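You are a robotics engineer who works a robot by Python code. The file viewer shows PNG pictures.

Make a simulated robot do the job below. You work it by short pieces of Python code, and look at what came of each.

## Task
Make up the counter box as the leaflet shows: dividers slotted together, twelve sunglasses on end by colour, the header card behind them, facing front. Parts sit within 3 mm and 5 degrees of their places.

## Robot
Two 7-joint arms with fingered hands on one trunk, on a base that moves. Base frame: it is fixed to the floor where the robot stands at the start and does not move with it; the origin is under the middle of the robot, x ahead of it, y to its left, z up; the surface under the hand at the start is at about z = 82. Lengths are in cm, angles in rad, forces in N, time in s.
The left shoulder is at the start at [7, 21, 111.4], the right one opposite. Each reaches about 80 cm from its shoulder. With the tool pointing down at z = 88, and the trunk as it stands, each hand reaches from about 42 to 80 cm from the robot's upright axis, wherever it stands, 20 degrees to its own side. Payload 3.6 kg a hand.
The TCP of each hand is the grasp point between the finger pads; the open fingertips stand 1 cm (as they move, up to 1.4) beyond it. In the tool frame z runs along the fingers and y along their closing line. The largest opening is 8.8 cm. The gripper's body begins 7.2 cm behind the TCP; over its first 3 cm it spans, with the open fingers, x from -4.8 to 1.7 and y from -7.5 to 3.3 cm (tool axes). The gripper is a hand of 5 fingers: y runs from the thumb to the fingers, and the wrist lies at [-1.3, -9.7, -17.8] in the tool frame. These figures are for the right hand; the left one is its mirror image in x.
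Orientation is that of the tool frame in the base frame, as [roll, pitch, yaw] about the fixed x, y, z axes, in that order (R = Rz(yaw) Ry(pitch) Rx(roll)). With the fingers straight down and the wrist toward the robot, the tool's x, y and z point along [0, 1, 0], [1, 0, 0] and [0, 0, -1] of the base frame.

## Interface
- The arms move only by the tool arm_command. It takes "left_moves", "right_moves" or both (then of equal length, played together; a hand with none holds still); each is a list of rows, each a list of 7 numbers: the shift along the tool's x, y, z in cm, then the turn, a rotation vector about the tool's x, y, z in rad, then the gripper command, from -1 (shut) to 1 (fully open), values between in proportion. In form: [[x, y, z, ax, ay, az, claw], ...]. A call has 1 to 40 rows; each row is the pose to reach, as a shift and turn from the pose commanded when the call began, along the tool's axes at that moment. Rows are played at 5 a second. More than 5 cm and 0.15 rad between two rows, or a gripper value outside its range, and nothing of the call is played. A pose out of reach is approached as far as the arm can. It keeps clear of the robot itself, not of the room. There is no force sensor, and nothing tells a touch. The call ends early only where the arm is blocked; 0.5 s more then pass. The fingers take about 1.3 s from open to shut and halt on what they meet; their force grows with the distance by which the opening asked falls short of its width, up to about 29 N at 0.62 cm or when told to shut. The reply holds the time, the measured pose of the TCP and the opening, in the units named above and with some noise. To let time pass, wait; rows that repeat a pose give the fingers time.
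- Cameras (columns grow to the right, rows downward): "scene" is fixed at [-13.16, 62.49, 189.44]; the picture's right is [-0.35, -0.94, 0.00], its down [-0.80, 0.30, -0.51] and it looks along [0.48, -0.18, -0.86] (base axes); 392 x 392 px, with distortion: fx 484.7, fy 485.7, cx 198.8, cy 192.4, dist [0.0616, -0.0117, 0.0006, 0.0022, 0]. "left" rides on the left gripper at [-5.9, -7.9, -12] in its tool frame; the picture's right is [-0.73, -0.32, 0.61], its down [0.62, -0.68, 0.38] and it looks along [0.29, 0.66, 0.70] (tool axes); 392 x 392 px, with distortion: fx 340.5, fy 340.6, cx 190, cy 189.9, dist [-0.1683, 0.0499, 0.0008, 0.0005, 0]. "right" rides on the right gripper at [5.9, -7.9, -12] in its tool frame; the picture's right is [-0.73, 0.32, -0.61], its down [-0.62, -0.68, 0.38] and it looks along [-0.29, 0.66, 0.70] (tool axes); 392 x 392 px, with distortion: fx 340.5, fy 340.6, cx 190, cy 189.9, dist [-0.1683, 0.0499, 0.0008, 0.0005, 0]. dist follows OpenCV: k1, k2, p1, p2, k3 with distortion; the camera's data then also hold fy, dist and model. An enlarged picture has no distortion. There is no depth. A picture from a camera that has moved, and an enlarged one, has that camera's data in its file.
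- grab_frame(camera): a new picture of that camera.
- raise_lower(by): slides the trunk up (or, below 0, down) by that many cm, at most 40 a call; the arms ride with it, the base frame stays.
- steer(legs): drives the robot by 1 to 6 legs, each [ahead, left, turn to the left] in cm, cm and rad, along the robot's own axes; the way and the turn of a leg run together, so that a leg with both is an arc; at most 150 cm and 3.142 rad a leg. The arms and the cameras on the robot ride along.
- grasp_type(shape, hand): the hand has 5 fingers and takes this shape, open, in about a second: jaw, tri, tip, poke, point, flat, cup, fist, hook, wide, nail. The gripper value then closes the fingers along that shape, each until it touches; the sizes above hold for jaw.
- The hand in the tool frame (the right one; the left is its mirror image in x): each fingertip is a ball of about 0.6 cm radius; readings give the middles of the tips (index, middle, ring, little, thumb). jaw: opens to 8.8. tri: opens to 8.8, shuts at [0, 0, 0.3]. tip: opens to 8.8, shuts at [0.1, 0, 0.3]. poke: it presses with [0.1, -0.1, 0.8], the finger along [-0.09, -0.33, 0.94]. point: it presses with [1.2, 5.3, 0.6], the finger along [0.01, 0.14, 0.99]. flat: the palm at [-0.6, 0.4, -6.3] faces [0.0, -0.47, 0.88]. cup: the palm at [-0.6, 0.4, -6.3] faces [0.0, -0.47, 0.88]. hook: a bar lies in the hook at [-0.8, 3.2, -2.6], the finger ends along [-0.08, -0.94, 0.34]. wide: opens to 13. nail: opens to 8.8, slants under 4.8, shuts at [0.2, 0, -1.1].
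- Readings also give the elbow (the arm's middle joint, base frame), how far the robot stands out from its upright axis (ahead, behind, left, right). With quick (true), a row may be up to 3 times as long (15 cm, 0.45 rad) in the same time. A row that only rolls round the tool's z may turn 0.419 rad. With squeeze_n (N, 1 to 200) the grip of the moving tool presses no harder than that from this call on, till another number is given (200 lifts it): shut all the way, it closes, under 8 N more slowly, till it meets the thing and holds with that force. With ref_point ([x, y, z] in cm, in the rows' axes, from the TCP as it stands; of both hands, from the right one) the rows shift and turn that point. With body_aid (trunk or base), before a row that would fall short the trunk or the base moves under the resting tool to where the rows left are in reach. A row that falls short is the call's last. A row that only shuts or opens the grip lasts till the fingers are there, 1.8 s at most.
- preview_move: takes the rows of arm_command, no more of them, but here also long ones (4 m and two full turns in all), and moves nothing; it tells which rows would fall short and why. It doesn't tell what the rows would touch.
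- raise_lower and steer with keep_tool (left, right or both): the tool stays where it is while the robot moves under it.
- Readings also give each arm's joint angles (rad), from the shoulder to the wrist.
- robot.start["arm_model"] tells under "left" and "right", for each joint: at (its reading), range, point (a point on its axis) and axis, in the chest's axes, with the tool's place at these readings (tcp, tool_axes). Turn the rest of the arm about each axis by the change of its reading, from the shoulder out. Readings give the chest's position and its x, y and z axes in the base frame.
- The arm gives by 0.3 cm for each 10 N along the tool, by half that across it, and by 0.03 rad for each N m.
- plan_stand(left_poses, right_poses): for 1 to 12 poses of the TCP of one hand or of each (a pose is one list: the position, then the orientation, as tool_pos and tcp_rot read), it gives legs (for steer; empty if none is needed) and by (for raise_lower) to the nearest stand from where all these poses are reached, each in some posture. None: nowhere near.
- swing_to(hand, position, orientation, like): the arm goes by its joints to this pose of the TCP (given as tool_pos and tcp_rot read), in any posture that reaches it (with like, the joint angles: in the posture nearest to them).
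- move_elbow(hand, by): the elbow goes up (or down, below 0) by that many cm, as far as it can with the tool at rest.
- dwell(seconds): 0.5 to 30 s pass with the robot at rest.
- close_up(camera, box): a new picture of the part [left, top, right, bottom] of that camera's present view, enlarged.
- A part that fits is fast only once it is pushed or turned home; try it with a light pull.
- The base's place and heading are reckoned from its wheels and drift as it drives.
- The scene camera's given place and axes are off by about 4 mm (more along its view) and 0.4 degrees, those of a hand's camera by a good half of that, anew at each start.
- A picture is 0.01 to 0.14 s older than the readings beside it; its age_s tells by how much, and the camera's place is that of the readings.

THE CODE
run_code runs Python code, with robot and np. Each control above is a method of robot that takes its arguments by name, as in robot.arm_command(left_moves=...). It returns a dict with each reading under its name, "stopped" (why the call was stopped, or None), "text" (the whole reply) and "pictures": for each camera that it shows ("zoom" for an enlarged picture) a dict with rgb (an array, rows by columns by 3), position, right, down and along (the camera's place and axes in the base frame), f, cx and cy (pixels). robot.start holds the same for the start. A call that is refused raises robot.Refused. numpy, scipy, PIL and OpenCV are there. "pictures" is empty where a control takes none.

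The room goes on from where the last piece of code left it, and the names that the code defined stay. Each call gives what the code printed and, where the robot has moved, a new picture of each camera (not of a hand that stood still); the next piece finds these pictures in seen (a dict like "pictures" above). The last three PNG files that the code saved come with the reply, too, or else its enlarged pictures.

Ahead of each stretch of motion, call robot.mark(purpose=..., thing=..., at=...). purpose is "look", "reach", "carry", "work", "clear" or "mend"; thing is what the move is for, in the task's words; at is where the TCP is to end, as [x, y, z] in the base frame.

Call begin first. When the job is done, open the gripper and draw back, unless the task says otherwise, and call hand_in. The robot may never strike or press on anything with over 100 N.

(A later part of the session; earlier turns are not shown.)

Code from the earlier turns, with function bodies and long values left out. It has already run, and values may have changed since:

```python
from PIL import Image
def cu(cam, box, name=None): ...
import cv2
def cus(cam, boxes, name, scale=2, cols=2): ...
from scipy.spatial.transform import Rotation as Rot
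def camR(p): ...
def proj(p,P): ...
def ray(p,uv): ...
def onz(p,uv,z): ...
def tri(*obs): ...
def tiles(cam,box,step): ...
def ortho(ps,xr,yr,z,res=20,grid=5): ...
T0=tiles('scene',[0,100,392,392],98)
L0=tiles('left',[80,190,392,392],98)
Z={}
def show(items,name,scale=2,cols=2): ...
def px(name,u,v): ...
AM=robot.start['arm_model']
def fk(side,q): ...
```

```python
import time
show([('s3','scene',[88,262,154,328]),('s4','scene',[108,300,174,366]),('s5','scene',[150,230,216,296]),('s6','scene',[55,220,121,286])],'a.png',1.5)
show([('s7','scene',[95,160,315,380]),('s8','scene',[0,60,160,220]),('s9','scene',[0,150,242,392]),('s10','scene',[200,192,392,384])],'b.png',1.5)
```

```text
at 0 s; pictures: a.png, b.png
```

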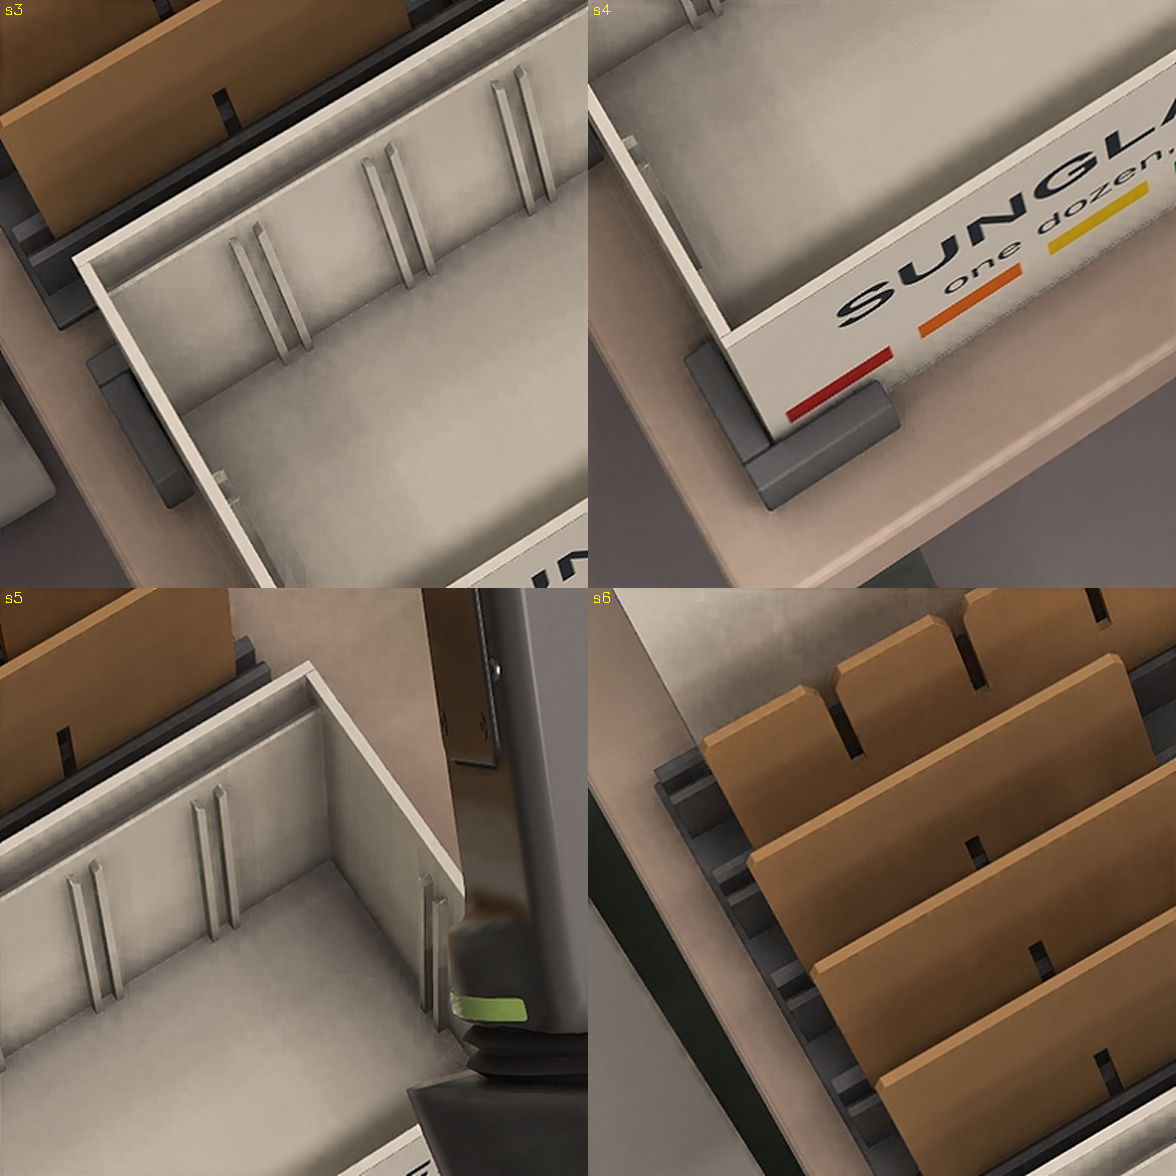

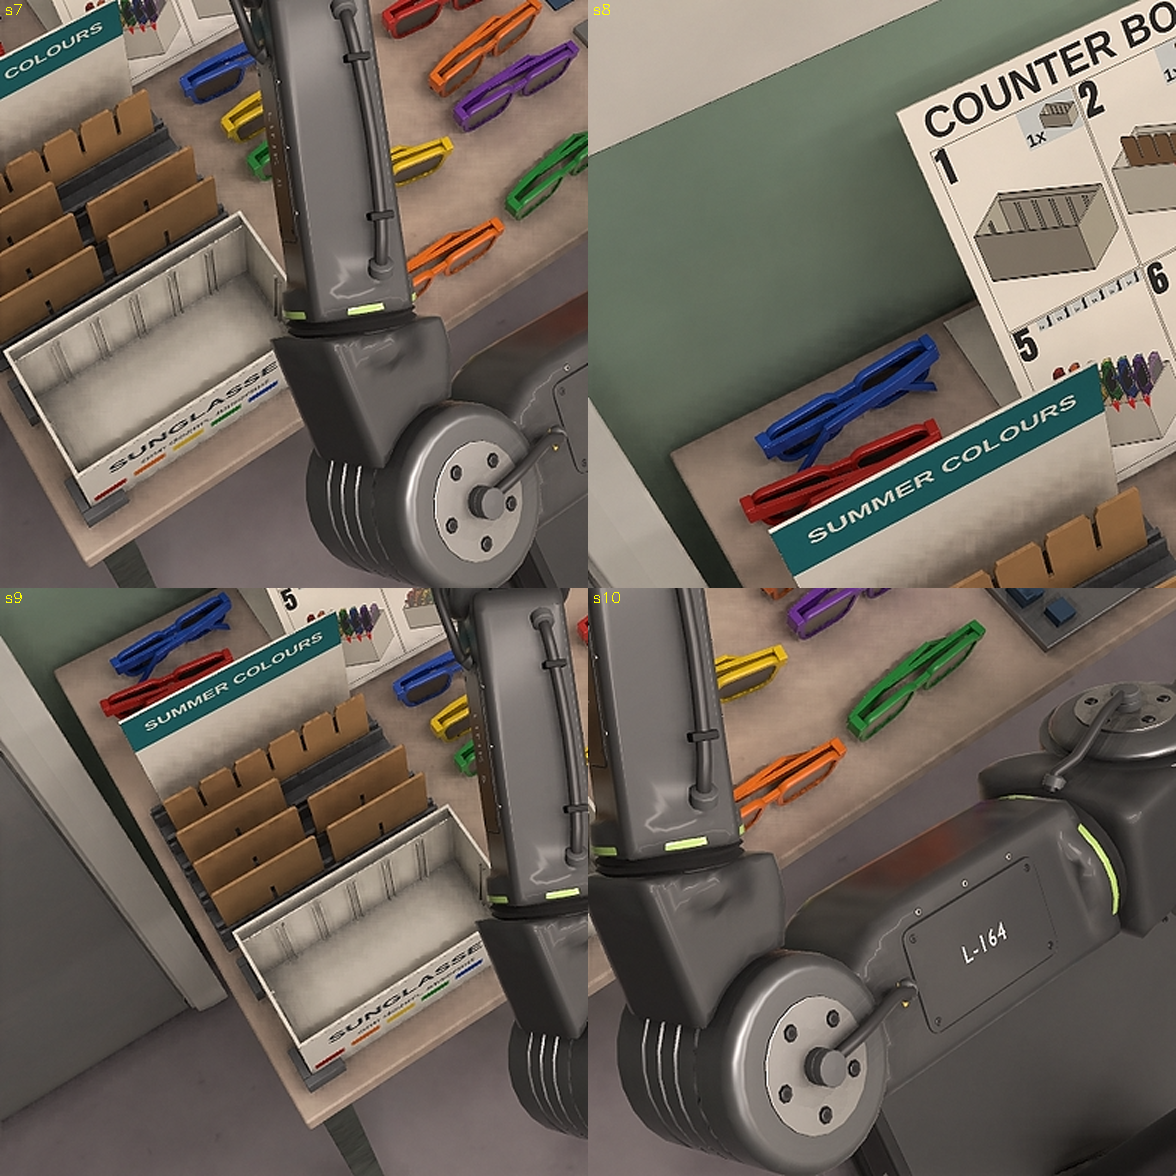

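```python
zt=91.9
BL=onz(*px('a.png',73,259),zt); BR=onz(*px('a.png',307,660),zt); FL=onz(*px('a.png',725,347),zt)
print(BL,BR,FL,np.linalg.norm(BL-BR),np.linalg.norm(BL-FL))
th1=np.arctan2(-(BL-BR)[0],(BL-BR)[1]); th2=np.arctan2((BL-FL)[1],(BL-FL)[0]); print(np.degrees([th1,th2]))
TH=th1
RT=Rot.from_euler('z',TH).as_matrix()
def toT(P): return np.array(P)@RT
def toB(P): return np.array(P)@RT.T
print('BL',toT(BL),'BR',toT(BR),'FL',toT(FL))
def onX(p,uv,X):
    o,d=ray(p,uv); o=toT(o); d=toT(d); return o+d*(X-o[0])/d[0]
def onY(p,uv,Y):
    o,d=ray(p,uv); o=toT(o); d=toT(d); return o+d*(Y-o[1])/d[1]
print('front bottom left',onX(*px('a.png',778,441),toT(FL)[0]))
print('front bottom ',onX(*px('a.png',1170,228),toT(FL)[0]))
print('inner corner floor R',onY(*px('a.png',331,858),toT(BR)[1]+0.3))
print('inner wall top R',onY(*px('a.png',323,712),toT(BR)[1]+0.3))
for nm,uv in [('rib',(286,364)),('rib',(309,351)),('rib',(409,289)),('rib',(433,275)),('rib',(531,215)),('rib',(554,202)),('rib',(97,1012)),('rib',(120,999)),('rib',(214,940)),('rib',(236,927)),('side',(427,1016)),('side',(440,1031))]:
    print(nm,toT(onz(*px('a.png',*uv),82.3)))
for nm,uv in [('table FL',(315,1120)),('table BL',(53,667))]:
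    print(nm,toT(onz(*px('b.png',*uv),82)))
print('leaflet BL',toT(onz(*px('b.png',1117,467),82)))
print('card TL',toT(onz(*px('b.png',768,527),101.6)),'TR',toT(onz(*px('b.png',1098,362),101.6)))
for uv in [(700,747),(750,861),(813,969),(878,1084),(1118,655)]:
    print('div',toT(onz(*px('a.png',*uv),90.75)))
```

```text
[26.82 70.23 91.9 ] [31.72 48.87 91.9 ] [15.38 67.66 91.9 ] 21.91683073349942 11.727066378287295
[12.92 12.66]
BL [41.84 62.46 91.9 ] BR [41.84 40.54 91.9 ] FL [30.12 62.51 91.9 ]
front bottom left [30.12 62.42 82.93]
front bottom  [30.12 51.47 79.58]
inner corner floor R [40.65 40.84 82.14]
inner wall top R [40.67 40.84 91.3 ]
rib [40.37 59.11 82.3 ]
rib [40.34 58.46 82.3 ]
rib [40.35 55.53 82.3 ]
rib [40.34 54.83 82.3 ]
rib [40.33 51.91 82.3 ]
rib [40.3  51.24 82.3 ]
rib [40.35 48.33 82.3 ]
rib [40.33 47.64 82.3 ]
rib [40.35 44.72 82.3 ]
rib [40.34 44.04 82.3 ]
side [35.47 41.21 82.3 ]
side [34.94 41.16 82.3 ]
table FL [26.86 64.2  82.  ]
table BL [83.02 64.55 82.  ]
leaflet BL [63.98 38.97 82.  ]
card TL [ 60.01  61.91 101.6 ] TR [ 59.51  40.72 101.6 ]
div [56.9  62.02 90.75]
div [53.38 62.36 90.75]
div [49.93 62.35 90.75]
div [46.38 62.39 90.75]
div [53.35 52.04 90.75]
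at 0 s; pictures: none, as the robot has not moved
```

```python
def rotv(a,t):
    t=np.asarray(t,float); return Rot.from_rotvec(t[...,None]*np.array(a,float)).as_matrix()
ARM={}
for s in ['left','right']:
    p,R,pts,axs=fk(s,np.zeros(7))
    ax=np.round(axs)
    ARM[s]=dict(S=pts[1],ue=np.array([2.96,0,-30.67]),ew=np.array([-2.86,0,-29.13]),ax=ax,R0=R,wt=R.T@(pts[5]-p),rng=np.array(AM[s]['range']))
    print(s,ARM[s]['wt'])
SW=np.radians(np.arange(-180,180,5.))
def ik_all(side,p,R):
    """p,R in chest frame; returns q (N,7), elbow (N,3), W, margin (N)"""
    A=ARM[side]; W=p+R@A['wt']; d=W-A['S']; L=np.linalg.norm(d)
    ue,ew=A['ue'],A['ew']; a,b=np.linalg.norm(ue),np.linalg.norm(ew)
    c=(L*L-a*a-b*b)/(2*a*b)
    if abs(c)>1: return None
    ang0=np.arccos(ue@ew/a/b); q4=np.arccos(c)+ang0
    R4=rotv([0,-1,0],q4); d0=ue+R4@ew
    n=d/L; n0=d0/np.linalg.norm(d0)
    e0=ue-n0*(ue@n0); e0/=np.linalg.norm(e0); B0=np.stack([n0,e0,np.cross(n0,e0)],1)
    ref=np.array([0,0,-1.])-n*(-n[2]); 
    if np.linalg.norm(ref)<1e-6: ref=np.array([-1.,0,0])
    ref/=np.linalg.norm(ref); r2=np.cross(n,ref)
    e=np.cos(SW)[:,None]*ref+np.sin(SW)[:,None]*r2
    B=np.stack([np.tile(n,(len(SW),1)),e,np.cross(n,e)],2)
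    Rs=B@B0.T
    sg=1 if side=='left' else -1
    eu=Rot.from_matrix(Rs).as_euler('YXZ')
    Rw=np.transpose(Rs@R4,(0,2,1))@R@A['R0'].T
    ew_=Rot.from_matrix(Rw).as_euler('ZYZ')
    wrap=lambda x:(x+np.pi)%(2*np.pi)-np.pi
    Q=[]
    for b1 in (0,1):
        e1=eu if b1==0 else np.stack([wrap(eu[:,0]+np.pi),wrap(np.pi-eu[:,1]),wrap(eu[:,2]+np.pi)],1)
        for b2 in (0,1):
            e2=ew_ if b2==0 else np.stack([wrap(ew_[:,0]+np.pi),-ew_[:,1],wrap(ew_[:,2]+np.pi)],1)
            Q.append(np.stack([-e1[:,0],sg*e1[:,1],sg*e1[:,2],np.full(len(SW),q4),sg*e2[:,0],-e2[:,1],sg*e2[:,2]],1))
    Q=np.array(Q)
    mg=np.minimum(Q-A['rng'][:,0],A['rng'][:,1]-Q).min(2)
    return Q,A['S']+Rs@ue,W,mg
import warnings; warnings.filterwarnings('ignore')
for s in ['left','right']:
    q=np.array(robot.start[s+'_joint angles']); p,R,_,_=fk(s,q)
    Q,E,W,mg=ik_all(s,p,R); i=np.unravel_index(np.abs(Q-q).sum(2).argmin(),mg.shape); print(q,Q[i],i,E[i[1]])
```

```text
left [  1.26  -9.69 -17.79]
right [ -1.25  -9.68 -17.79]
[ 0.89  2.01 -0.29  1.91  1.97 -1.41  0.19] [ 0.89  2.01 -0.29  1.91  1.97 -1.41  0.19] (np.int64(2), np.int64(52)) [-0.93 48.97  9.97]
[ 2.3   0.23 -1.74  1.71  1.63 -1.41  1.48] [ 2.28  0.23 -1.72  1.71  1.62 -1.43  1.48] (np.int64(0), np.int64(12)) [ 30.19 -25.36  19.62]
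at 0 s; pictures: none, as the robot has not moved
```

```python
def Rz(t): return Rot.from_euler('z',t).as_matrix()
def Ryz(y,z):
    y=np.array(y,float);z=np.array(z,float); z/=np.linalg.norm(z); y=y-z*(y@z); y/=np.linalg.norm(y); return np.stack([np.cross(y,z),y,z],1)
def gl_R(u,n,a,s):
    u=np.array(u,float);n=np.array(n,float); l=np.cross(u,n); return Ryz(s*n,-u*np.cos(a)+l*np.sin(a))
def evalpose(side,st,p,R,full=False):
    X,Y,h,zc=st; Rc=Rz(h); pc=Rc.T@(np.array(p,float)-[X,Y,zc]); r=ik_all(side,pc,Rc.T@R)
    if r is None: return -1
    Q,E,W,mg=r; sg=1 if side=='left' else -1
    Ew=E@Rc.T+[X,Y,zc]
    # self clearance: trunk as a box x<14,|y|<14
    def dtr(P):
        P=np.atleast_2d(P); return np.hypot(np.maximum(P[:,0]-12,0),np.maximum(sg*P[:,1]-13,0))
    ok=(dtr(E)>8)&(dtr((E+W)/2)>7)&(dtr(W)>8)&(Ew[:,2]>103)
    m=np.where(ok[None,:],mg,-0.9)
    if full: return Q,Ew,m
    return m.max()
picks=[(58.4,34.5),(48,33.7),(29.5,32.5),(53.9,14),(31.9,17)]
places=[(39.7,42.5),(39.7,60.5),(34.5,42.5),(34.5,60.5)]
import itertools
t0=time.time()
for side in ['left','right']:
  for s in [-1,1]:
    for a in np.radians([45]):
        Rp=gl_R([0,0,1],[-1,0,0],a,s); Rq=gl_R([1,0,0],[0,-1,0],a,s)
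        poses=[((x,y,95),Rq) for x,y in places]+[((x,y,84.7),Rp) for x,y in picks]
        res=[]
        for st in itertools.product([-15,-5,2],[10,20,30,40,50,60,70],np.radians([-40,-20,0,20,40]),[120,130,140]):
            m=9
            for p,R in poses:
                m=min(m,evalpose(side,st,p,R))
                if m<-0.15: break
            res.append((m,st))
        res.sort(key=lambda r:-r[0])
        print(side,s,np.degrees(a),[(round(m,2),st[0],st[1],round(np.degrees(st[2])),st[3]) for m,st in res[:5]],time.time()-t0)
```

```text
left -1 45.0 [(np.float64(0.33), 2, 10, -40, 140), (np.float64(0.29), -5, 20, -40, 140), (np.float64(0.29), -5, 20, -40, 130), (np.float64(0.21), -5, 10, -20, 130), (np.float64(0.21), -5, 10, -40, 130)] 0.818671464920044
left 1 45.0 [(np.float64(0.2), 2, 40, -40, 120), (np.float64(0.12), 2, 40, -40, 130), (np.float64(0.02), 2, 30, -40, 130), (np.float64(0.01), 2, 30, -40, 120), (np.float64(-0.06), 2, 30, -20, 120)] 1.3075947761535645
right -1 45.0 [(np.float64(0.19), 2, 60, 40, 140), (np.float64(0.18), -5, 60, 40, 140), (np.float64(0.18), -5, 60, 40, 130), (np.float64(0.14), 2, 70, 40, 140), (np.float64(0.13), 2, 70, 20, 140)] 2.4605441093444824
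right 1 45.0 [(np.float64(0.05), 2, 70, 40, 120), (np.float64(-0.02), 2, 60, 40, 130), (np.float64(-0.04), 2, 60, 40, 120), (np.float64(-0.11), 2, 50, 40, 130), (np.float64(-0.14), 2, 50, 40, 120)] 2.87862229347229
at 0 s; pictures: none, as the robot has not moved
```

```python
DN=np.array([0,0,-1.])
Rfront=Ryz([1,0,0],DN); Rright=Ryz([0,-1,0],DN); Rleft=Ryz([0,1,0],DN)
def search(side,poses,Xs,Ys,Hs,Zs,top=6):
    res=[]
    for st in itertools.product(Xs,Ys,np.radians(Hs),Zs):
        m=9
        for p,R in poses:
            m=min(m,evalpose(side,st,p,R))
            if m<-0.1: break
        res.append((m,st))
    res.sort(key=lambda r:-r[0])
    return [(round(float(m),2),st[0],st[1],round(np.degrees(st[2])),st[3]) for m,st in res[:top]]
Xs=[-12,-7,-2,3];Ys=[0,10,20,30,40,50];Hs=[-90,-75,-60,-45,-30,-13,0,15];Zs=[115,120,125,130,135,140]
for ad in [25,35,45,55]:
    a=np.radians(ad); Rp=gl_R([0,0,1],[-1,0,0],a,-1); Rq=gl_R([1,0,0],[0,-1,0],a,-1)
    poses=[((x,y,z),Rq) for x,y in places for z in (95,106)]+[((x,y,84.7),Rp) for x,y in picks]
    print(ad,search('left',poses,Xs,Ys,Hs,Zs))
dpick=[((57,51.5,89.7),Rfront),((46.5,57,89.7),Rfront),((46.5,46,89.7),Rfront),((35.5,51.5,89.5),Rfront),((35.5,51.5,102),Rfront),((60,51.5,100.5),Rfront),((41,51.5,111),Rfront)]
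for nm,Rq in [('right',Rright),('left',Rleft)]:
    poses=dpick+[((34,y,z),Rq) for y in (44.3,58.7) for z in (89.5,101)]
    print('dividers',nm,search('left',poses,Xs,Ys,Hs,Zs))
    print('dividers R hand',nm,search('right',poses,Xs,[30,40,50,60,70,80],[-30,-13,0,15,30,45,60],Zs))
```

```text
25 [(0.3, 3, 10, -30, 135), (0.25, 3, 10, -45, 135), (0.24, 3, 10, -30, 140), (0.24, 3, 0, -30, 130), (0.23, -2, 10, -30, 130), (0.22, -2, 20, -45, 130)]
35 [(0.33, 3, 0, -30, 135), (0.33, -2, 10, -30, 130), (0.32, -2, 10, -30, 135), (0.32, -2, 20, -45, 135), (0.31, 3, 10, -45, 140), (0.29, 3, 10, -30, 140)]
45 [(0.37, -7, 10, -30, 130), (0.37, -7, 20, -45, 135), (0.32, -2, 10, -30, 130), (0.32, -12, 10, -45, 125), (0.32, -2, 10, -30, 135), (0.32, -7, 20, -45, 140)]
55 [(0.35, -7, 30, -60, 140), (0.35, -12, 10, -30, 125), (0.34, -12, 20, -45, 130), (0.34, -7, 20, -45, 135), (0.34, -12, 30, -60, 135), (0.34, -7, 10, -30, 130)]
dividers right [(0.42, -7, 20, 0, 140), (0.42, -2, 20, 15, 140), (0.4, -12, 30, 0, 135), (0.4, -12, 20, -13, 140), (0.4, -12, 20, -30, 140), (0.36, -12, 30, -13, 140)]
dividers R hand right [(0.3, -12, 80, 60, 140), (0.21, -12, 80, 45, 140), (0.21, -12, 80, 45, 135), (0.19, -7, 80, 45, 140), (0.18, -12, 80, 60, 135), (0.17, -7, 80, 60, 140)]
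dividers left [(0.36, -12, 10, -45, 135), (0.33, -12, 20, -60, 140), (0.33, -7, 0, -13, 125), (0.33, -7, 10, -45, 140), (0.33, -12, 0, -30, 120), (0.33, -7, 0, -30, 130)]
dividers R hand left [(0.4, -12, 80, 15, 140), (0.39, -12, 70, 0, 135), (0.38, -7, 80, -13, 135), (0.38, -7, 80, 0, 140), (0.37, -7, 70, -13, 135), (0.37, -2, 80, -13, 140)]
at 0 s; pictures: none, as the robot has not moved
```

```python
def Rx(t): return Rot.from_euler('x',t).as_matrix()
def Ry(t): return Rot.from_euler('y',t).as_matrix()
Rp=gl_R([0,0,1],[-1,0,0],np.radians(10),-1)
gp=[((x,y,84.7),Rp) for x,y in picks]
gq=[((x,y,z),gl_R([1,0,0],[0,-1,0],np.radians(a),-1)) for x,y in places for z in (95,106) for a in (55,90)]
Rb=Ry(np.radians(15))@Rfront
print(Rb)
back=[((72,49,84.7),Rb),((77.5,46,84.7),Rb),((72,49,112),Rfront)]
dq=[((34,y,z),Rleft) for y in (44.3,58.7) for z in (89.5,101)]
XsR=[-12,-7,-2,3]
for side,Ys_,Hs_ in [('left',[-10,0,10,20,30,40],[-75,-60,-45,-30,-13,0,15]),('right',[40,50,60,70,80],[-45,-30,-13,0,15,30,45,60])]:
    print(side)
    print(' div',search(side,dpick+dq,XsR,Ys_,Hs_,Zs))
    print(' gl',search(side,gp+gq,XsR,Ys_,Hs_,Zs))
    print(' div+gl',search(side,gp+gq+dpick+dq,XsR,Ys_,Hs_,Zs))
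    print(' back',search(side,back,XsR+[8],Ys_,Hs_,[105,110]+Zs))
```

```text
[[ 0.    0.97 -0.26]
 [ 1.    0.    0.  ]
 [ 0.   -0.26 -0.97]]
left
 div [(0.37, 3, -10, -13, 130), (0.36, 3, -10, 0, 125), (0.36, -12, 10, -45, 135), (0.35, 3, -10, 0, 115), (0.34, 3, -10, 0, 120), (0.33, -12, 20, -60, 140)]
 gl [(0.32, 3, -10, -13, 135), (0.32, -12, 10, -45, 140), (0.31, -2, 0, -45, 140), (0.3, -7, 0, -30, 135), (0.3, 3, -10, 0, 130), (0.3, -12, 10, -30, 135)]
 div+gl [(0.3, -12, 10, -30, 135), (0.27, -7, 0, -13, 130), (0.27, 3, -10, -13, 130), (0.26, -12, 10, -45, 135), (0.25, -2, 0, -30, 140), (0.25, -12, 10, -30, 130)]
 back [(0.68, -2, 40, -60, 125), (0.65, 8, 20, -30, 130), (0.64, 3, 30, -45, 125), (0.63, -2, 30, -45, 120), (0.63, -2, 40, -60, 120), (0.62, 8, 20, -45, 135)]
right
 div [(0.4, -12, 80, 15, 140), (0.39, -12, 70, 0, 135), (0.38, -7, 80, -13, 135), (0.38, -7, 80, 0, 140), (0.37, -7, 70, -13, 135), (0.37, -2, 80, -13, 140)]
 gl [(0.35, -2, 50, 0, 135), (0.33, -7, 50, 15, 140), (0.32, -12, 40, 45, 140), (0.31, -7, 50, 15, 135), (0.31, -12, 40, 30, 135), (0.29, -7, 40, 30, 140)]
 div+gl [(0.16, -12, 50, 15, 130), (0.15, -2, 50, 0, 140), (0.14, -12, 40, 30, 135), (0.14, -2, 50, 0, 130), (0.13, -2, 60, 0, 135), (0.13, -2, 50, 0, 135)]
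 back [(0.66, -2, 60, 60, 125), (0.65, 8, 80, 30, 130), (0.64, 3, 70, 45, 125), (0.62, -2, 50, 60, 125), (0.61, 3, 70, 45, 130), (0.61, -2, 60, 60, 120)]
at 0 s; pictures: none, as the robot has not moved
```

```python
CAMS=toT([-13.16,62.49,189.44]); print(CAMS)
def report(side,st,poses):
    for p,R in poses:
        r=evalpose(side,st,p,R,True)
        if r==-1: print(p,'out'); continue
        Q,E,m=r
        txt=''
        for b in range(4):
            if m[b].max()>0.03:
                i=m[b].argmax(); ok=np.degrees(SW[m[b]>0.03])
                txt+='\n     b%d m%.2f sw%d..%d(%d) q%s E%s'%(b,m[b,i],ok.min(),ok.max(),np.degrees(SW[i]),Q[b,i],np.round(E[i]))
        print(p,np.round(R[:,1],1),np.round(R[:,2],1),txt)
st=(-7,8,np.radians(-28),132)
Rq45=gl_R([1,0,0],[0,-1,0],np.radians(45),-1)
report('left',st,dpick[:4]+dq[::2]+gp[::2]+[((34.5,42.5,95),Rq45),((39.7,60.5,95),Rq45)]+[((34,44.3,90),Rright),((34,58.7,90),Rright)])
```

```text
[  1.14  63.85 189.44]
(57, 51.5, 89.7) [1. 0. 0.] [ 0.  0. -1.] 
     b0 m1.00 sw-135..140(119) q[-0.15  1.4  -0.52  1.07  1.86 -0.26 -0.14] E[ 24.  49. 125.]
     b1 m0.50 sw-135..145(140) q[ 1.11  1.46 -2.07  1.07 -0.32  0.13  2.34] E[ 27.  48. 128.]
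(46.5, 57, 89.7) [1. 0. 0.] [ 0.  0. -1.] 
     b0 m0.55 sw-180..175(59) q[-0.55  0.71  0.85  1.3   1.13 -0.86 -0.44] E[ 10.  47. 112.]
     b1 m0.40 sw-180..175(45) q[-0.4   0.61  0.97  1.3  -2.16  1.    2.61] E[ 11.  44. 110.]
     b2 m0.69 sw-180..175(155) q[ 0.69  1.68 -1.88  1.3  -1.98 -0.23 -2.3 ] E[ 22.  51. 132.]
     b3 m0.89 sw-180..175(160) q[ 0.19  1.67 -1.45  1.3   1.3   0.28  0.77] E[ 24.  50. 132.]
(46.5, 46, 89.7) [1. 0. 0.] [ 0.  0. -1.] 
     b0 m0.53 sw-145..160(59) q[-0.58  0.61  0.69  1.68  0.8  -0.88  0.01] E[  8.  45. 111.]
     b1 m0.26 sw-145..165(90) q[-0.89  0.92  0.55  1.68 -2.3   0.59 -2.73] E[ 10.  51. 119.]
     b2 m0.70 sw-175..160(145) q[ 0.48  1.7  -1.55  1.68 -0.32 -0.27  2.31] E[ 23.  51. 133.]
     b3 m0.44 sw-180..175(165) q[-0.71  1.84 -0.62  1.68  2.4   0.41 -0.15] E[ 28.  47. 135.]
(35.5, 51.5, 89.5) [1. 0. 0.] [ 0.  0. -1.] 
     b0 m0.43 sw-165..90(55) q[-0.7   0.29  1.02  1.78  0.97 -0.98 -0.41] E[ -1.  41. 109.]
     b1 m0.46 sw-175..80(-170) q[2.51 1.29 2.08 1.78 2.09 0.75 0.14] E[ 27.  48. 136.]
     b2 m0.23 sw-165..160(150) q[ 1.16  1.96 -2.34  1.78 -0.94 -0.27  2.67] E[ 14.  54. 134.]
     b3 m0.73 sw-180..175(-180) q[-0.14  1.81 -1.43  1.78  2.06  0.63  0.04] E[ 24.  50. 136.]
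(34, 44.3, 89.5) [0. 1. 0.] [ 0.  0. -1.] 
     b0 m0.29 sw-125..-40(-100) q[ 1.29 -0.08  2.27  2.04 -0.73 -0.48 -0.3 ] E[ 34.   9. 122.]
     b1 m0.24 sw-115..-40(-105) q[ 1.35 -0.04  2.32  2.04  2.49  0.43  2.71] E[ 35.  10. 123.]
     b2 m0.08 sw130..170(135) q[-0.12  1.62 -0.91  2.04  0.77 -1.29  2.92] E[ 25.  50. 131.]
     b3 m0.24 sw130..170(145) q[-0.83  1.75 -0.29  2.04 -2.32  1.18 -0.11] E[ 28.  47. 133.]
(34, 58.7, 89.5) [0. 1. 0.] [ 0.  0. -1.] 
     b0 m0.58 sw-165..170(-65) q[ 0.86  0.18  1.98  1.74 -0.8  -0.84 -0.06] E[ 32.  20. 112.]
     b1 m0.33 sw-180..175(-95) q[1.21 0.38 2.24 1.74 2.36 0.54 2.63] E[ 37.  23. 121.]
     b2 m0.41 sw90..170(145) q[ 1.    1.79 -2.09  1.74  0.77 -0.94  2.59] E[ 19.  52. 133.]
     b3 m0.54 sw-180..175(170) q[-0.51  1.82 -0.9   1.74 -2.32  0.7  -0.23] E[ 27.  48. 136.]
(58.4, 34.5, 84.7) [1. 0. 0.] [ 0.  -0.2 -1. ] 
     b0 m1.19 sw-130..140(115) q[ 0.47  1.25 -1.18  1.22  0.92 -0.22  1.  ] E[ 28.  45. 122.]
     b1 m0.70 sw-130..145(110) q[ 0.34  1.23 -0.99  1.22 -2.17  0.26 -2.27] E[ 27.  45. 121.]
(29.5, 32.5, 84.7) [1. 0. 0.] [ 0.  -0.2 -1. ] 
     b0 m0.39 sw55..170(165) q[-0.61  1.52 -0.83  2.1  -0.7  -0.87  2.62] E[ 23.  50. 128.]
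     b1 m0.41 sw75..170(165) q[-0.61  1.52 -0.83  2.1   2.44  0.87 -0.53] E[ 23.  50. 128.]
     b2 m0.25 sw165..165(165) q[ 2.53  1.62  2.31  2.1  -0.7  -0.87  2.62] E[ 23.  50. 128.]
     b3 m0.25 sw165..165(165) q[ 2.53  1.62  2.31  2.1   2.44  0.87 -0.53] E[ 23.  50. 128.]
(31.9, 17, 84.7) [1. 0. 0.] [ 0.  -0.2 -1. ] 
     b0 m0.34 sw14..135(14) q[-0.64  0.02  0.15  2.17 -0.01 -0.88  0.48] E[ -5.  32. 106.]
     b2 m0.13 sw85..90(85) q[ 2.81  2.11  2.44  2.17 -0.27 -1.06  1.82] E[ 18.  47. 115.]
(34.5, 42.5, 95) [0. 1. 0.] [-0.7  0.  -0.7] 
     b0 m0.36 sw-119..-65(-105) q[ 1.36 -0.04  2.13  1.63 -2.48 -0.9   0.79] E[ 36.  10. 124.]
     b1 m0.37 sw-140..-65(-110) q[ 1.41 -0.    2.19  1.63  0.56  0.86 -2.28] E[ 36.  11. 125.]
(39.7, 60.5, 95) [0. 1. 0.] [-0.7  0.  -0.7] 
     b0 m0.34 sw-110..-50(-95) q[ 1.16  0.54  2.07  0.94 -2.53 -1.06  0.73] E[ 37.  28. 121.]
     b1 m0.38 sw-135..-50(-105) q[ 1.24  0.58  2.18  0.94  0.42  1.02 -2.33] E[ 37.  29. 122.]
(34, 44.3, 90) [ 0. -1.  0.] [ 0.  0. -1.] 
     b0 m0.15 sw-180..175(95) q[-1.    0.92  0.66  1.52  1.92 -1.22 -1.82] E[  9.  52. 121.]
     b1 m0.30 sw-180..175(170) q[2.66 1.35 2.21 1.52 0.32 0.8  0.37] E[ 26.  48. 135.]
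     b2 m0.19 sw-180..175(135) q[ 1.46  1.85 -2.38  1.52  2.61 -0.84 -2.18] E[ 17.  53. 131.]
     b3 m0.64 sw-180..175(155) q[ 0.45  1.73 -1.65  1.52 -0.05  0.77  0.63] E[ 22.  51. 134.]
(34, 58.7, 90) [ 0. -1.  0.] [ 0.  0. -1.] 
     b0 m0.07 sw-180..140(140) q[-0.94  1.33  0.01  0.76  2.75 -1.35 -2.51] E[ 19.  51. 125.]
     b1 m0.09 sw-180..175(160) q[-0.78  1.45 -0.47  0.76 -0.04  1.32  0.5 ] E[ 22.  51. 127.]
     b3 m0.09 sw165..170(165) q[2.53 1.66 2.42 0.76 0.05 1.32 0.46] E[ 22.  50. 127.]
at 0 s; pictures: none, as the robot has not moved
```

```python
for st in [(-7,55,np.radians(5),135)]:
    print(st)
    report('right',st,dpick[:4]+dq[::2]+gp+[((34.5,42.5,95),Rq45),((39.7,60.5,95),Rq45),((34.5,42.5,106),Rleft)]+back)
```

```text
(-7, 55, np.float64(0.08726646259971647), 135)
(57, 51.5, 89.7) [1. 0. 0.] [ 0.  0. -1.] 
     b0 m0.64 sw-140..29(-100) q[ 1.18  0.24 -1.87  0.97  0.69 -0.76  1.4 ] E[ 30.  32. 123.]
     b1 m0.50 sw-140..25(-110) q[ 1.25  0.21 -2.04  0.97 -2.36  0.71 -1.65] E[ 30.  33. 124.]
(46.5, 57, 89.7) [1. 0. 0.] [ 0.  0. -1.] 
     b0 m0.42 sw-135..-10(-110) q[ 1.31  0.2  -2.15  1.4   0.59 -0.99  1.91] E[ 31.  33. 126.]
     b1 m0.34 sw-135..-75(-115) q[ 1.36  0.16 -2.23  1.4  -2.52  0.96 -1.18] E[ 31.  34. 127.]
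(46.5, 46, 89.7) [1. 0. 0.] [ 0.  0. -1.] 
     b0 m0.46 sw-135..-5(-105) q[ 1.23  0.56 -2.02  1.6   0.41 -0.96  1.77] E[ 28.  23. 125.]
     b1 m0.19 sw-135..-85(-125) q[ 1.46  0.42 -2.38  1.6  -2.67  0.85 -1.07] E[ 31.  26. 130.]
(35.5, 51.5, 89.5) [1. 0. 0.] [ 0.  0. -1.] 
     b0 m0.20 sw-125..0(-115) q[ 1.38  0.32 -2.35  1.88  0.38 -1.21  2.27] E[ 31.  29. 127.]
     b1 m0.12 sw-125..0(-119) q[ 1.42  0.27 -2.42  1.88 -2.74  1.18 -0.8 ] E[ 32.  31. 128.]
(34, 44.3, 89.5) [0. 1. 0.] [ 0.  0. -1.] 
     b0 m0.80 sw-130..-35(-100) q[ 1.02  0.89 -1.76  1.71  1.67 -0.53 -0.92] E[ 22.  14. 123.]
     b1 m0.78 sw-130..-35(-100) q[ 1.02  0.89 -1.76  1.71 -1.48  0.53  2.22] E[ 22.  14. 123.]
(34, 58.7, 89.5) [0. 1. 0.] [ 0.  0. -1.] 
     b0 m0.82 sw-130..-14(-85) q[ 0.99  0.52 -1.69  1.6   1.3  -0.59 -0.45] E[ 26.  24. 119.]
     b1 m0.47 sw-135..-14(-59) q[ 0.64  0.48 -1.21  1.6  -2.02  0.89  2.53] E[ 20.  24. 113.]
(58.4, 34.5, 84.7) [1. 0. 0.] [ 0.  -0.2 -1. ] 
     b0 m0.77 sw-140..140(-100) q[ 1.03  0.43 -1.73  0.81  0.61 -0.62  1.11] E[ 27.  27. 120.]
     b1 m0.46 sw-140..140(-119) q[ 1.16  0.38 -2.11  0.81 -2.38  0.53 -1.84] E[ 29.  28. 122.]
(48, 33.7, 84.7) [1. 0. 0.] [ 0.  -0.2 -1. ] 
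     b0 m0.57 sw-135..0(-110) q[ 1.1   0.7  -1.98  1.43  0.32 -0.84  1.59] E[ 25.  19. 123.]
     b1 m0.09 sw-135..-110(-135) q[ 1.37  0.53 -2.47  1.43 -2.76  0.74 -1.16] E[ 29.  23. 127.]
(29.5, 32.5, 84.7) [1. 0. 0.] [ 0.  -0.2 -1. ] 
     b0 m0.49 sw-130..-5(-10) q[-0.46  0.1  -0.02  2.   -0.2  -0.92  0.19] E[ -9.  30. 106.]
     b2 m0.03 sw-59..-59(-59) q[ 2.93  2.36  2.49  2.   -0.22 -1.09  1.05] E[  1.  14. 112.]
(53.9, 14, 84.7) [1. 0. 0.] [ 0.  -0.2 -1. ] 
     b0 m0.83 sw-150..130(-110) q[ 0.93  0.82 -1.63  0.86  0.83 -0.33  0.73] E[ 22.  16. 121.]
     b1 m0.55 sw-150..130(-115) q[ 0.98  0.82 -1.75  0.86 -2.31  0.3  -2.33] E[ 22.  16. 122.]
(31.9, 17, 84.7) [1. 0. 0.] [ 0.  -0.2 -1. ] 
     b0 m0.70 sw-145..115(-125) q[ 0.51  1.31 -1.55  1.81 -0.16 -0.7   1.68] E[ 10.   6. 126.]
     b1 m0.04 sw-35..-10(-20) q[-0.31  0.08  0.5   1.81 -2.82  0.92  2.68] E[ -5.  30. 105.]
     b2 m0.04 sw-105..-105(-105) q[ 2.91  1.97  2.52  1.81 -0.03 -0.67  1.24] E[  3.   7. 121.]
(34.5, 42.5, 95) [0. 1. 0.] [-0.7  0.  -0.7] 
     b0 m0.14 sw-125..-100(-119) q[ 1.29  0.57 -2.12  1.08  2.72 -1.27 -1.23] E[ 28.  22. 126.]
     b1 m0.17 sw-140..-100(-130) q[ 1.37  0.52 -2.31  1.08 -0.25  1.24  1.82] E[ 29.  24. 127.]
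(39.7, 60.5, 95) out
(34.5, 42.5, 106) [0. 1. 0.] [ 0.  0. -1.] 
     b0 m0.46 sw-119..-59(-105) q[ 1.65  1.08 -2.04  2.05  1.87 -0.66 -0.78] E[ 21.  10. 135.]
     b1 m0.46 sw-119..-59(-105) q[ 1.65  1.08 -2.04  2.05 -1.27  0.66  2.36] E[ 21.  10. 135.]
     b2 m0.13 sw-135..-125(-135) q[-1.01  2.39  0.41  2.05  2.73 -0.31 -1.44] E[ 24.  16. 145.]
     b3 m0.15 sw-145..-125(-135) q[-1.01  2.39  0.41  2.05 -0.41  0.31  1.7 ] E[ 24.  16. 145.]
(72, 49, 84.7) out
(77.5, 46, 84.7) out
(72, 49, 112) out
at 0 s; pictures: none, as the robot has not moved
```

```python
show([('h1','scene',[322,10,392,80]),('h2','scene',[312,20,392,100]),('h3','right',[180,100,392,312]),('h4','scene',[272,240,392,360])],'a.png',1.5)
# rectified leaflet detail
show([('f1','left',[335,25,392,82]),('f2','left',[290,85,345,140]),('f3','left',[205,185,260,240]),('f4','scene',[207,50,252,95])],'b.png',1.5)
```

```text
at 0 s; pictures: a.png, b.png
```

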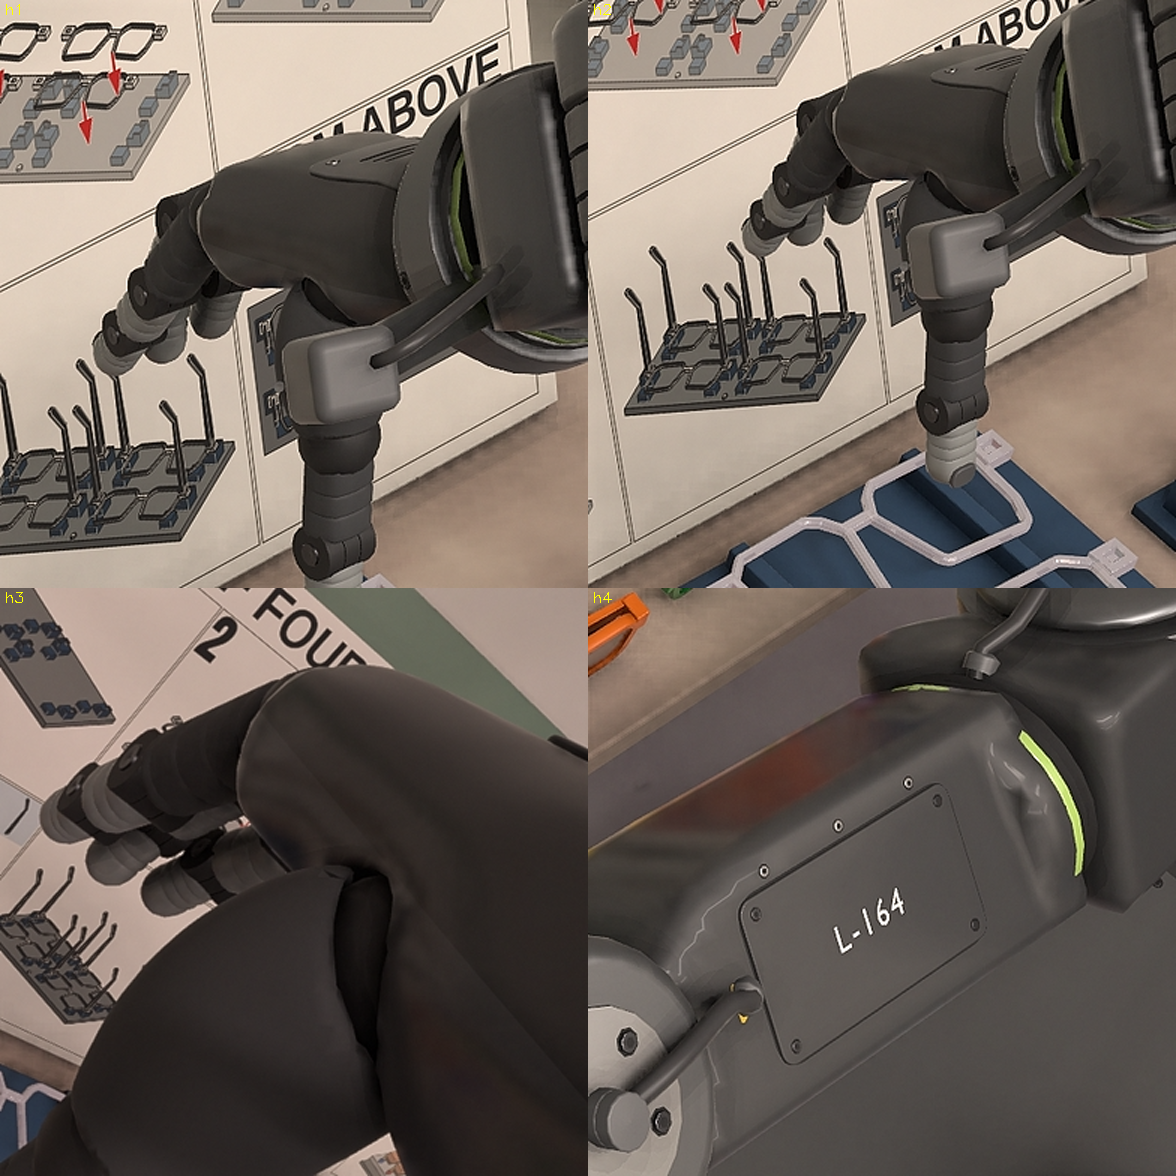

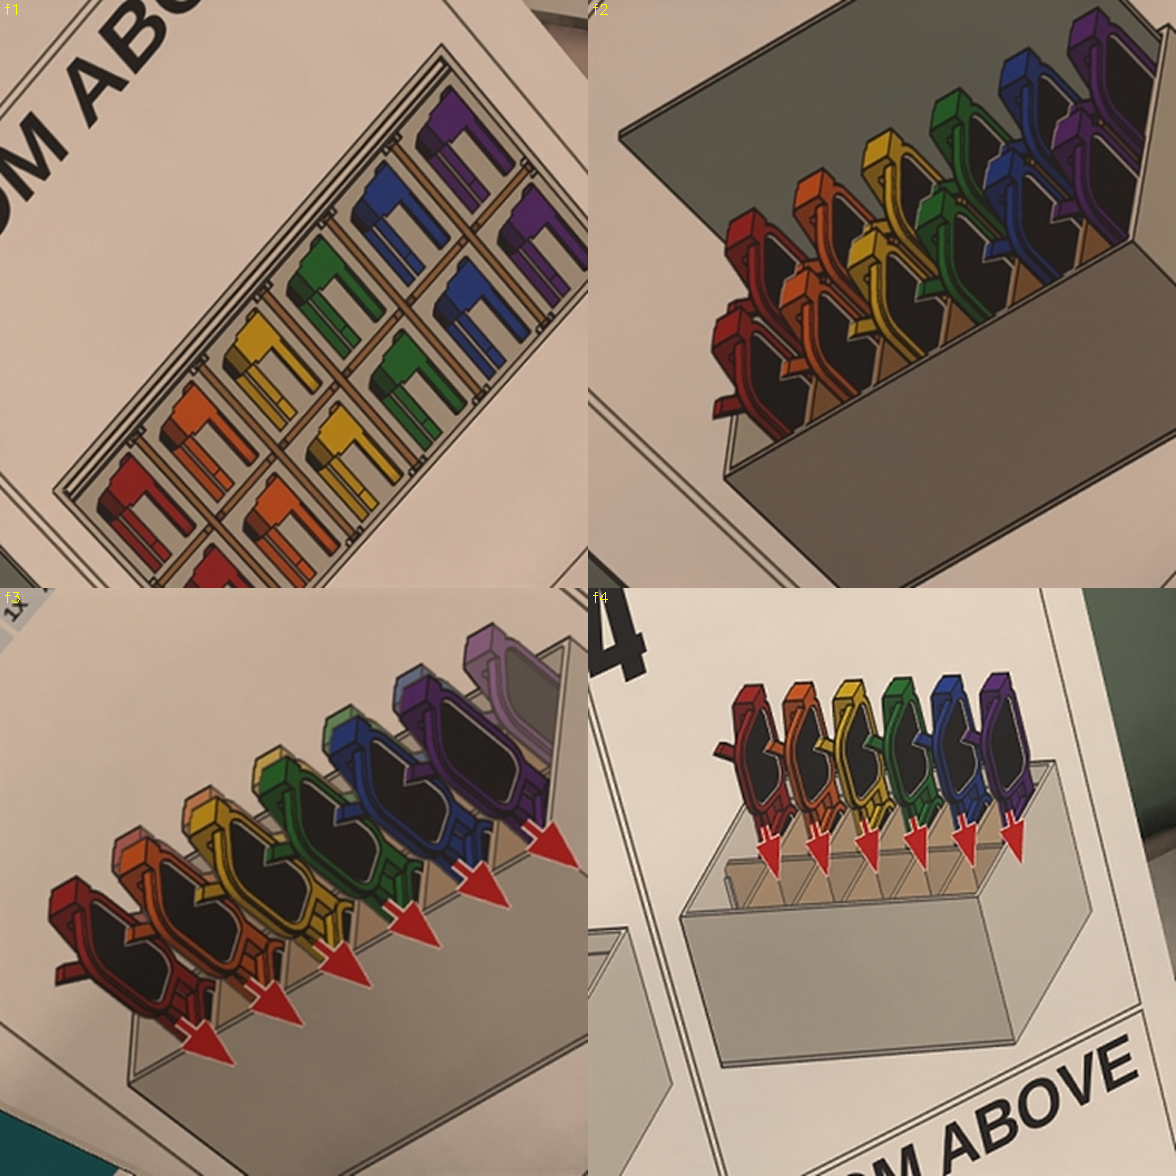

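```python
show([('f1','left',[335,25,392,82]),('f5','left',[335,45,392,102])],'b.png',1.5)
# plane of the leaflet from triangulated corners of the drawn box
show([('f6','scene',[228,95,262,129])],'c.png',1.5,1)
pa,_=px('b.png',10,10); pb,_=px('b.png',600,10)
def norm_uv(p,uv): return np.array([(uv[0]-p['cx'])/p['f'],(uv[1]-p['cy'])/p['f']])
```

```text
at 0 s; pictures: b.png, c.png
```

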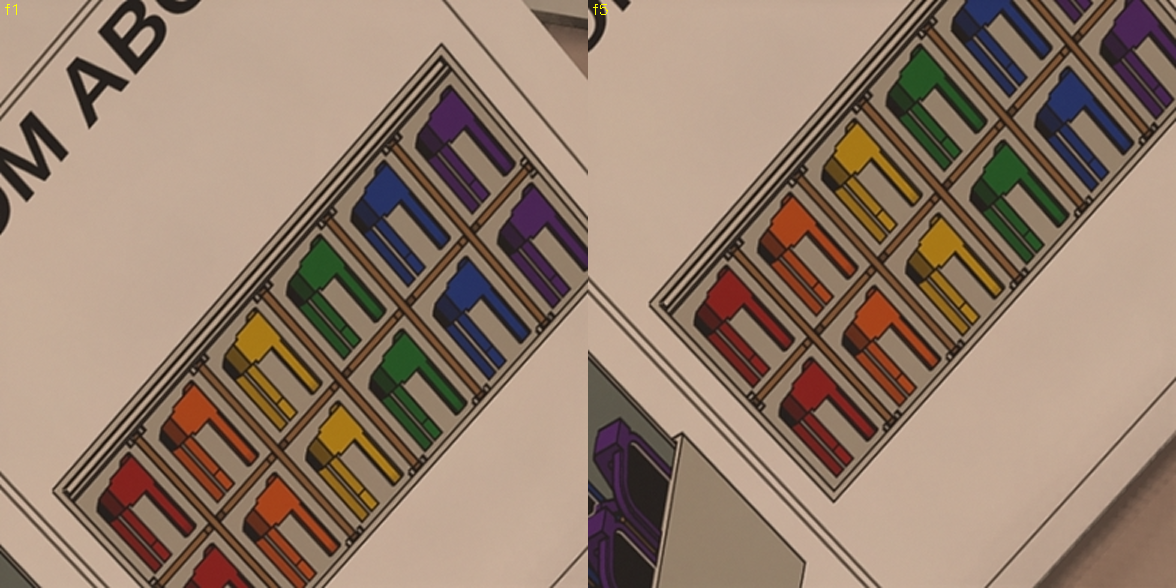

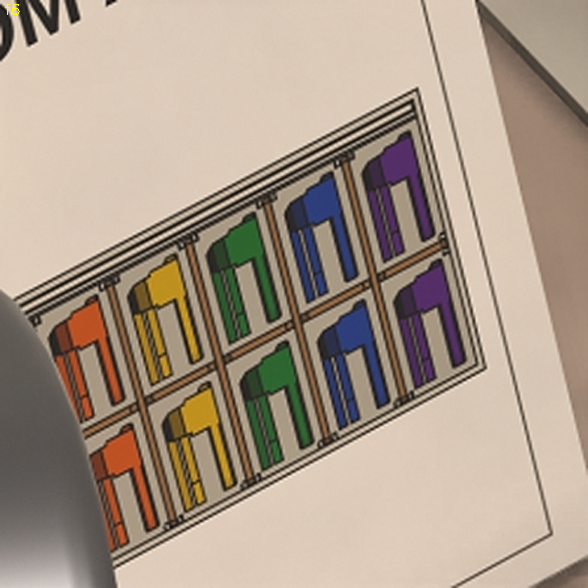

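```python
cTL=norm_uv(*px('b.png',52,490)); cTR=norm_uv(*px('b.png',441,43)); cBL=norm_uv(*px('b.png',835,502))
# fourth point: crossing of the last short divider with the long one ; plus first crossing
src=np.array([cTL,cTR,cBL,norm_uv(*px('b.png',466,233)),norm_uv(*px('b.png',217,521)),norm_uv(*px('b.png',342,378))])
dst=np.array([[0,0],[21.9,0],[0,11.75],[18.15,6.3],[3.75,6.3],[10.95,6.3]])
H,_=cv2.findHomography(dst,src,0)
res=52
gx,gy=np.meshgrid(np.arange(-0.5,22.4,1/res),np.arange(-0.5,12.3,1/res))
q=np.stack([gx,gy,np.ones_like(gx)],-1)@H.T; q=q[...,:2]/q[...,2:]
out=np.zeros(gx.shape+(3,),np.uint8)
for p in (pa,pb):
    u=(q[...,0]*p['f']+p['cx']).astype(np.float32); v=(q[...,1]*p['f']+p['cy']).astype(np.float32)
    m=(u>0)&(u<391)&(v>0)&(v<391); out[m]=cv2.remap(p['rgb'],u,v,cv2.INTER_CUBIC)[m]
out=np.clip(out*1.3,0,255).astype(np.uint8)
for x in range(23):
    for y in range(13): cv2.circle(out,(int((x+.5)*res),int((y+.5)*res)),1,(0,255,255),-1)
Image.fromarray(out).save('a.png')
```

```text
at 0 s; pictures: a.png
```

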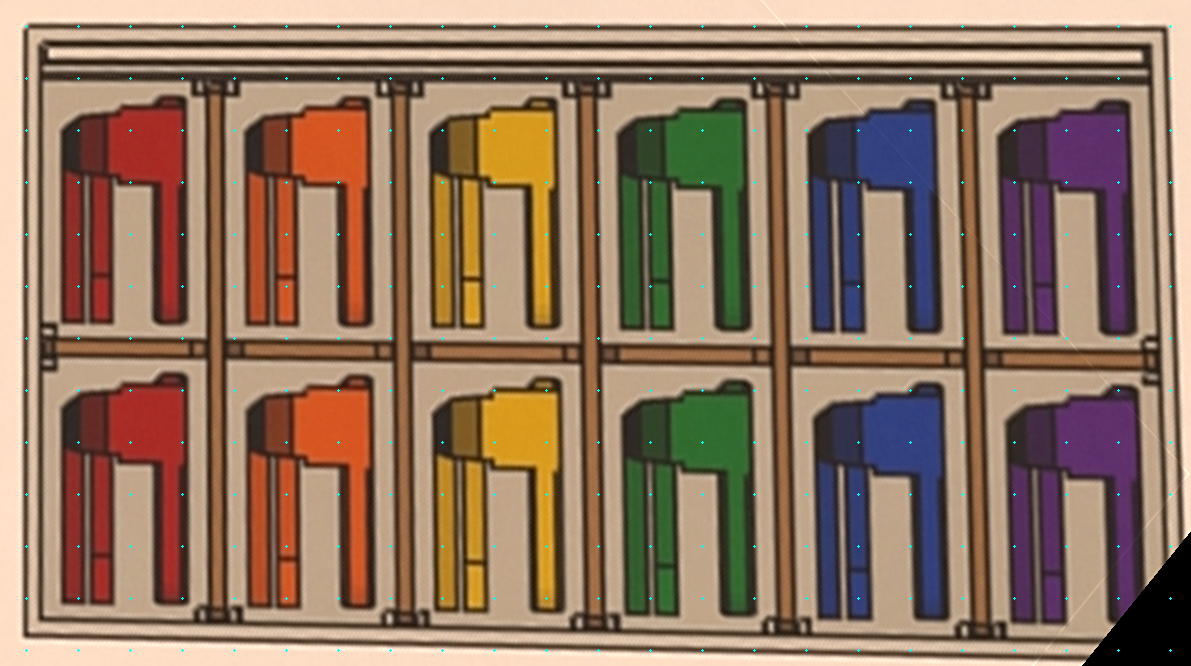

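```python
nat=(np.degrees(SW)>=-121)&(np.degrees(SW)<=-69)
def evalnat(side,st,p,R):
    r=evalpose(side,st,p,R,True)
    if r==-1: return -1
    Q,E,m=r
    return min(m[0][nat].max(),Q[0,0,3]-0.25)
def search2(side,poses,Xs,Ys,Hs,Zs,top=8):
    res=[]
    for st in itertools.product(Xs,Ys,np.radians(Hs),Zs):
        m=9
        for p,R in poses:
            m=min(m,evalnat(side,st,p,R))
            if m<0: break
        res.append((m,st))
    res.sort(key=lambda r:-r[0])
    return [(round(float(m),2),st[0],st[1],round(np.degrees(st[2])),st[3]) for m,st in res[:top]]
gq2=[((x,y,z),gl_R([1,0,0],[0,-1,0],np.radians(a),-1)) for x,y in places for z in (95,106) for a in (70,90)]
gp2=gp+[((x,y,106),R) for (x,y,z),R in gp]
for nm,ps in [('div',dpick+dq),('gl',gp2+gq2),('all',dpick+dq+gp2+gq2)]:
    print(nm,search2('right',ps,[-15,-12,-9,-6,-3],[45,50,55,60,65,70,75],[-20,-13,-6,0,8,15],[128,132,136,140]))
```

```text
div [(0.38, -9, 75, -13, 128), (0.38, -9, 70, -13, 128), (0.38, -12, 70, -6, 128), (0.38, -6, 75, -6, 140), (0.38, -3, 75, -20, 136), (0.37, -12, 75, -6, 128), (0.37, -3, 75, -13, 140), (0.37, -6, 75, -20, 128)]
gl [(0.05, -15, 55, 8, 128), (0.05, -9, 50, -6, 128), (0.05, -12, 55, 0, 128), (0.04, -6, 50, -13, 128), (0.03, -9, 60, -6, 128), (0.02, -9, 55, -6, 128), (0.02, -6, 60, -13, 128), (0.02, -9, 45, 0, 128)]
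all [(0.05, -15, 55, 8, 128), (0.05, -9, 50, -6, 128), (0.05, -12, 55, 0, 128), (0.03, -9, 60, -6, 128), (0.02, -9, 55, -6, 128), (0.02, -6, 60, -13, 128), (0.02, -9, 45, 0, 128), (0.02, -15, 45, 15, 128)]
at 0 s; pictures: none, as the robot has not moved
```

```python
for st in [(-8,58,0,132),(-8,58,np.radians(-8),132),(-8,58,0,138),(-5,64,np.radians(-13),134)]:
    print(st)
    print(' div',np.round([evalnat('right',st,p,R) for p,R in dpick+dq],2))
    print(' gp ',np.round([evalnat('right',st,p,R) for p,R in gp2],2))
    print(' gq ',np.round([evalnat('right',st,p,R) for p,R in gq2],2))
```

```text
(-8, 58, 0, 132)
 div [0.61 0.44 0.5  0.25 0.22 0.58 0.31 0.78 0.58 0.8  0.66]
 gp  [ 0.47  0.6   0.31  0.46  0.71  0.52  0.39 -0.05  0.65  0.25]
 gq  [0.34 0.67 0.29 0.58 0.46 0.75 0.43 0.67 0.48 0.71 0.39 0.55 0.6  0.74 0.55 0.65]
(-8, 58, np.float64(-0.13962634015954636), 132)
 div [0.33 0.45 0.54 0.29 0.28 0.37 0.35 0.71 0.65 0.72 0.7 ]
 gp  [-1.    0.63  0.32 -1.    0.78  0.55  0.42  0.05  0.68  0.32]
 gq  [0.28 0.64 0.23 0.54 0.37 0.6  0.34 0.63 0.41 0.68 0.34 0.6  0.53 0.69 0.49 0.7 ]
(-8, 58, 0, 138)
 div [0.35 0.5  0.57 0.3  0.23 0.58 0.33 0.81 0.69 0.83 0.73]
 gp  [-1.    0.71  0.45 -1.    0.87  0.58  0.44  0.05  0.76  0.33]
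 gq  [0.34 0.7  0.32 0.63 0.45 0.75 0.47 0.71 0.49 0.76 0.44 0.62 0.63 0.78 0.58 0.72]
(-5, 64, np.float64(-0.22689280275926285), 134)
 div [0.43 0.49 0.6  0.32 0.28 0.47 0.41 0.7  0.6  0.75 0.7 ]
 gp  [-1.    0.74  0.49 -1.    0.95  0.59  0.51  0.08  0.72  0.45]
 gq  [0.24 0.59 0.21 0.53 0.39 0.67 0.36 0.65 0.38 0.63 0.32 0.57 0.54 0.72 0.5  0.69]
at 0 s; pictures: none, as the robot has not moved
```

```python
for i in range(3):
    r=robot.grab_frame(camera='right'); p=list(r['pictures'].values())[0]; print(r.keys(),p['position'],np.round(p['along'],4).tolist())
print(r['text'])
r=robot.preview_move(right_moves=[[0,0,0,0,0,0,1]]); print(r)
left_keep=tiles('left',[196,140,392,392],66)
right_keep=tiles('right',[0,0,200,392],98)
T1=tiles('scene',[20,130,340,370],66)
```

```text
dict_keys(['stopped', 'text', 'taken', 'pictures']) [ 39.22  10.61 125.27] [0.6572, -0.2908, -0.6954]
dict_keys(['stopped', 'text', 'taken', 'pictures']) [ 39.22  10.61 125.27] [0.6572, -0.2908, -0.6954]
dict_keys(['stopped', 'text', 'taken', 'pictures']) [ 39.22  10.61 125.27] [0.6572, -0.2908, -0.6954]
taken
{'stopped': None, 'text': 'every row is in reach\nright fingertips at the last pose, as now bent (base frame): [[51.9, 5.1, 113.2], [52.0, 3.7, 113.1], [52.0, 2.3, 113.4], [51.8, 1.0, 115.0], [42.0, 4.6, 113.3]]', 'every row is in reach': '', 'right fingertips at the last pose, as now bent (base frame)': [[51.9, 5.1, 113.2], [52.0, 3.7, 113.1], [52.0, 2.3, 113.4], [51.8, 1.0, 115.0], [42.0, 4.6, 113.3]], 'pictures': {}}
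at 0 s; pictures: scene, 148_zoom.png, 149_zoom.png, 150_zoom.png
```

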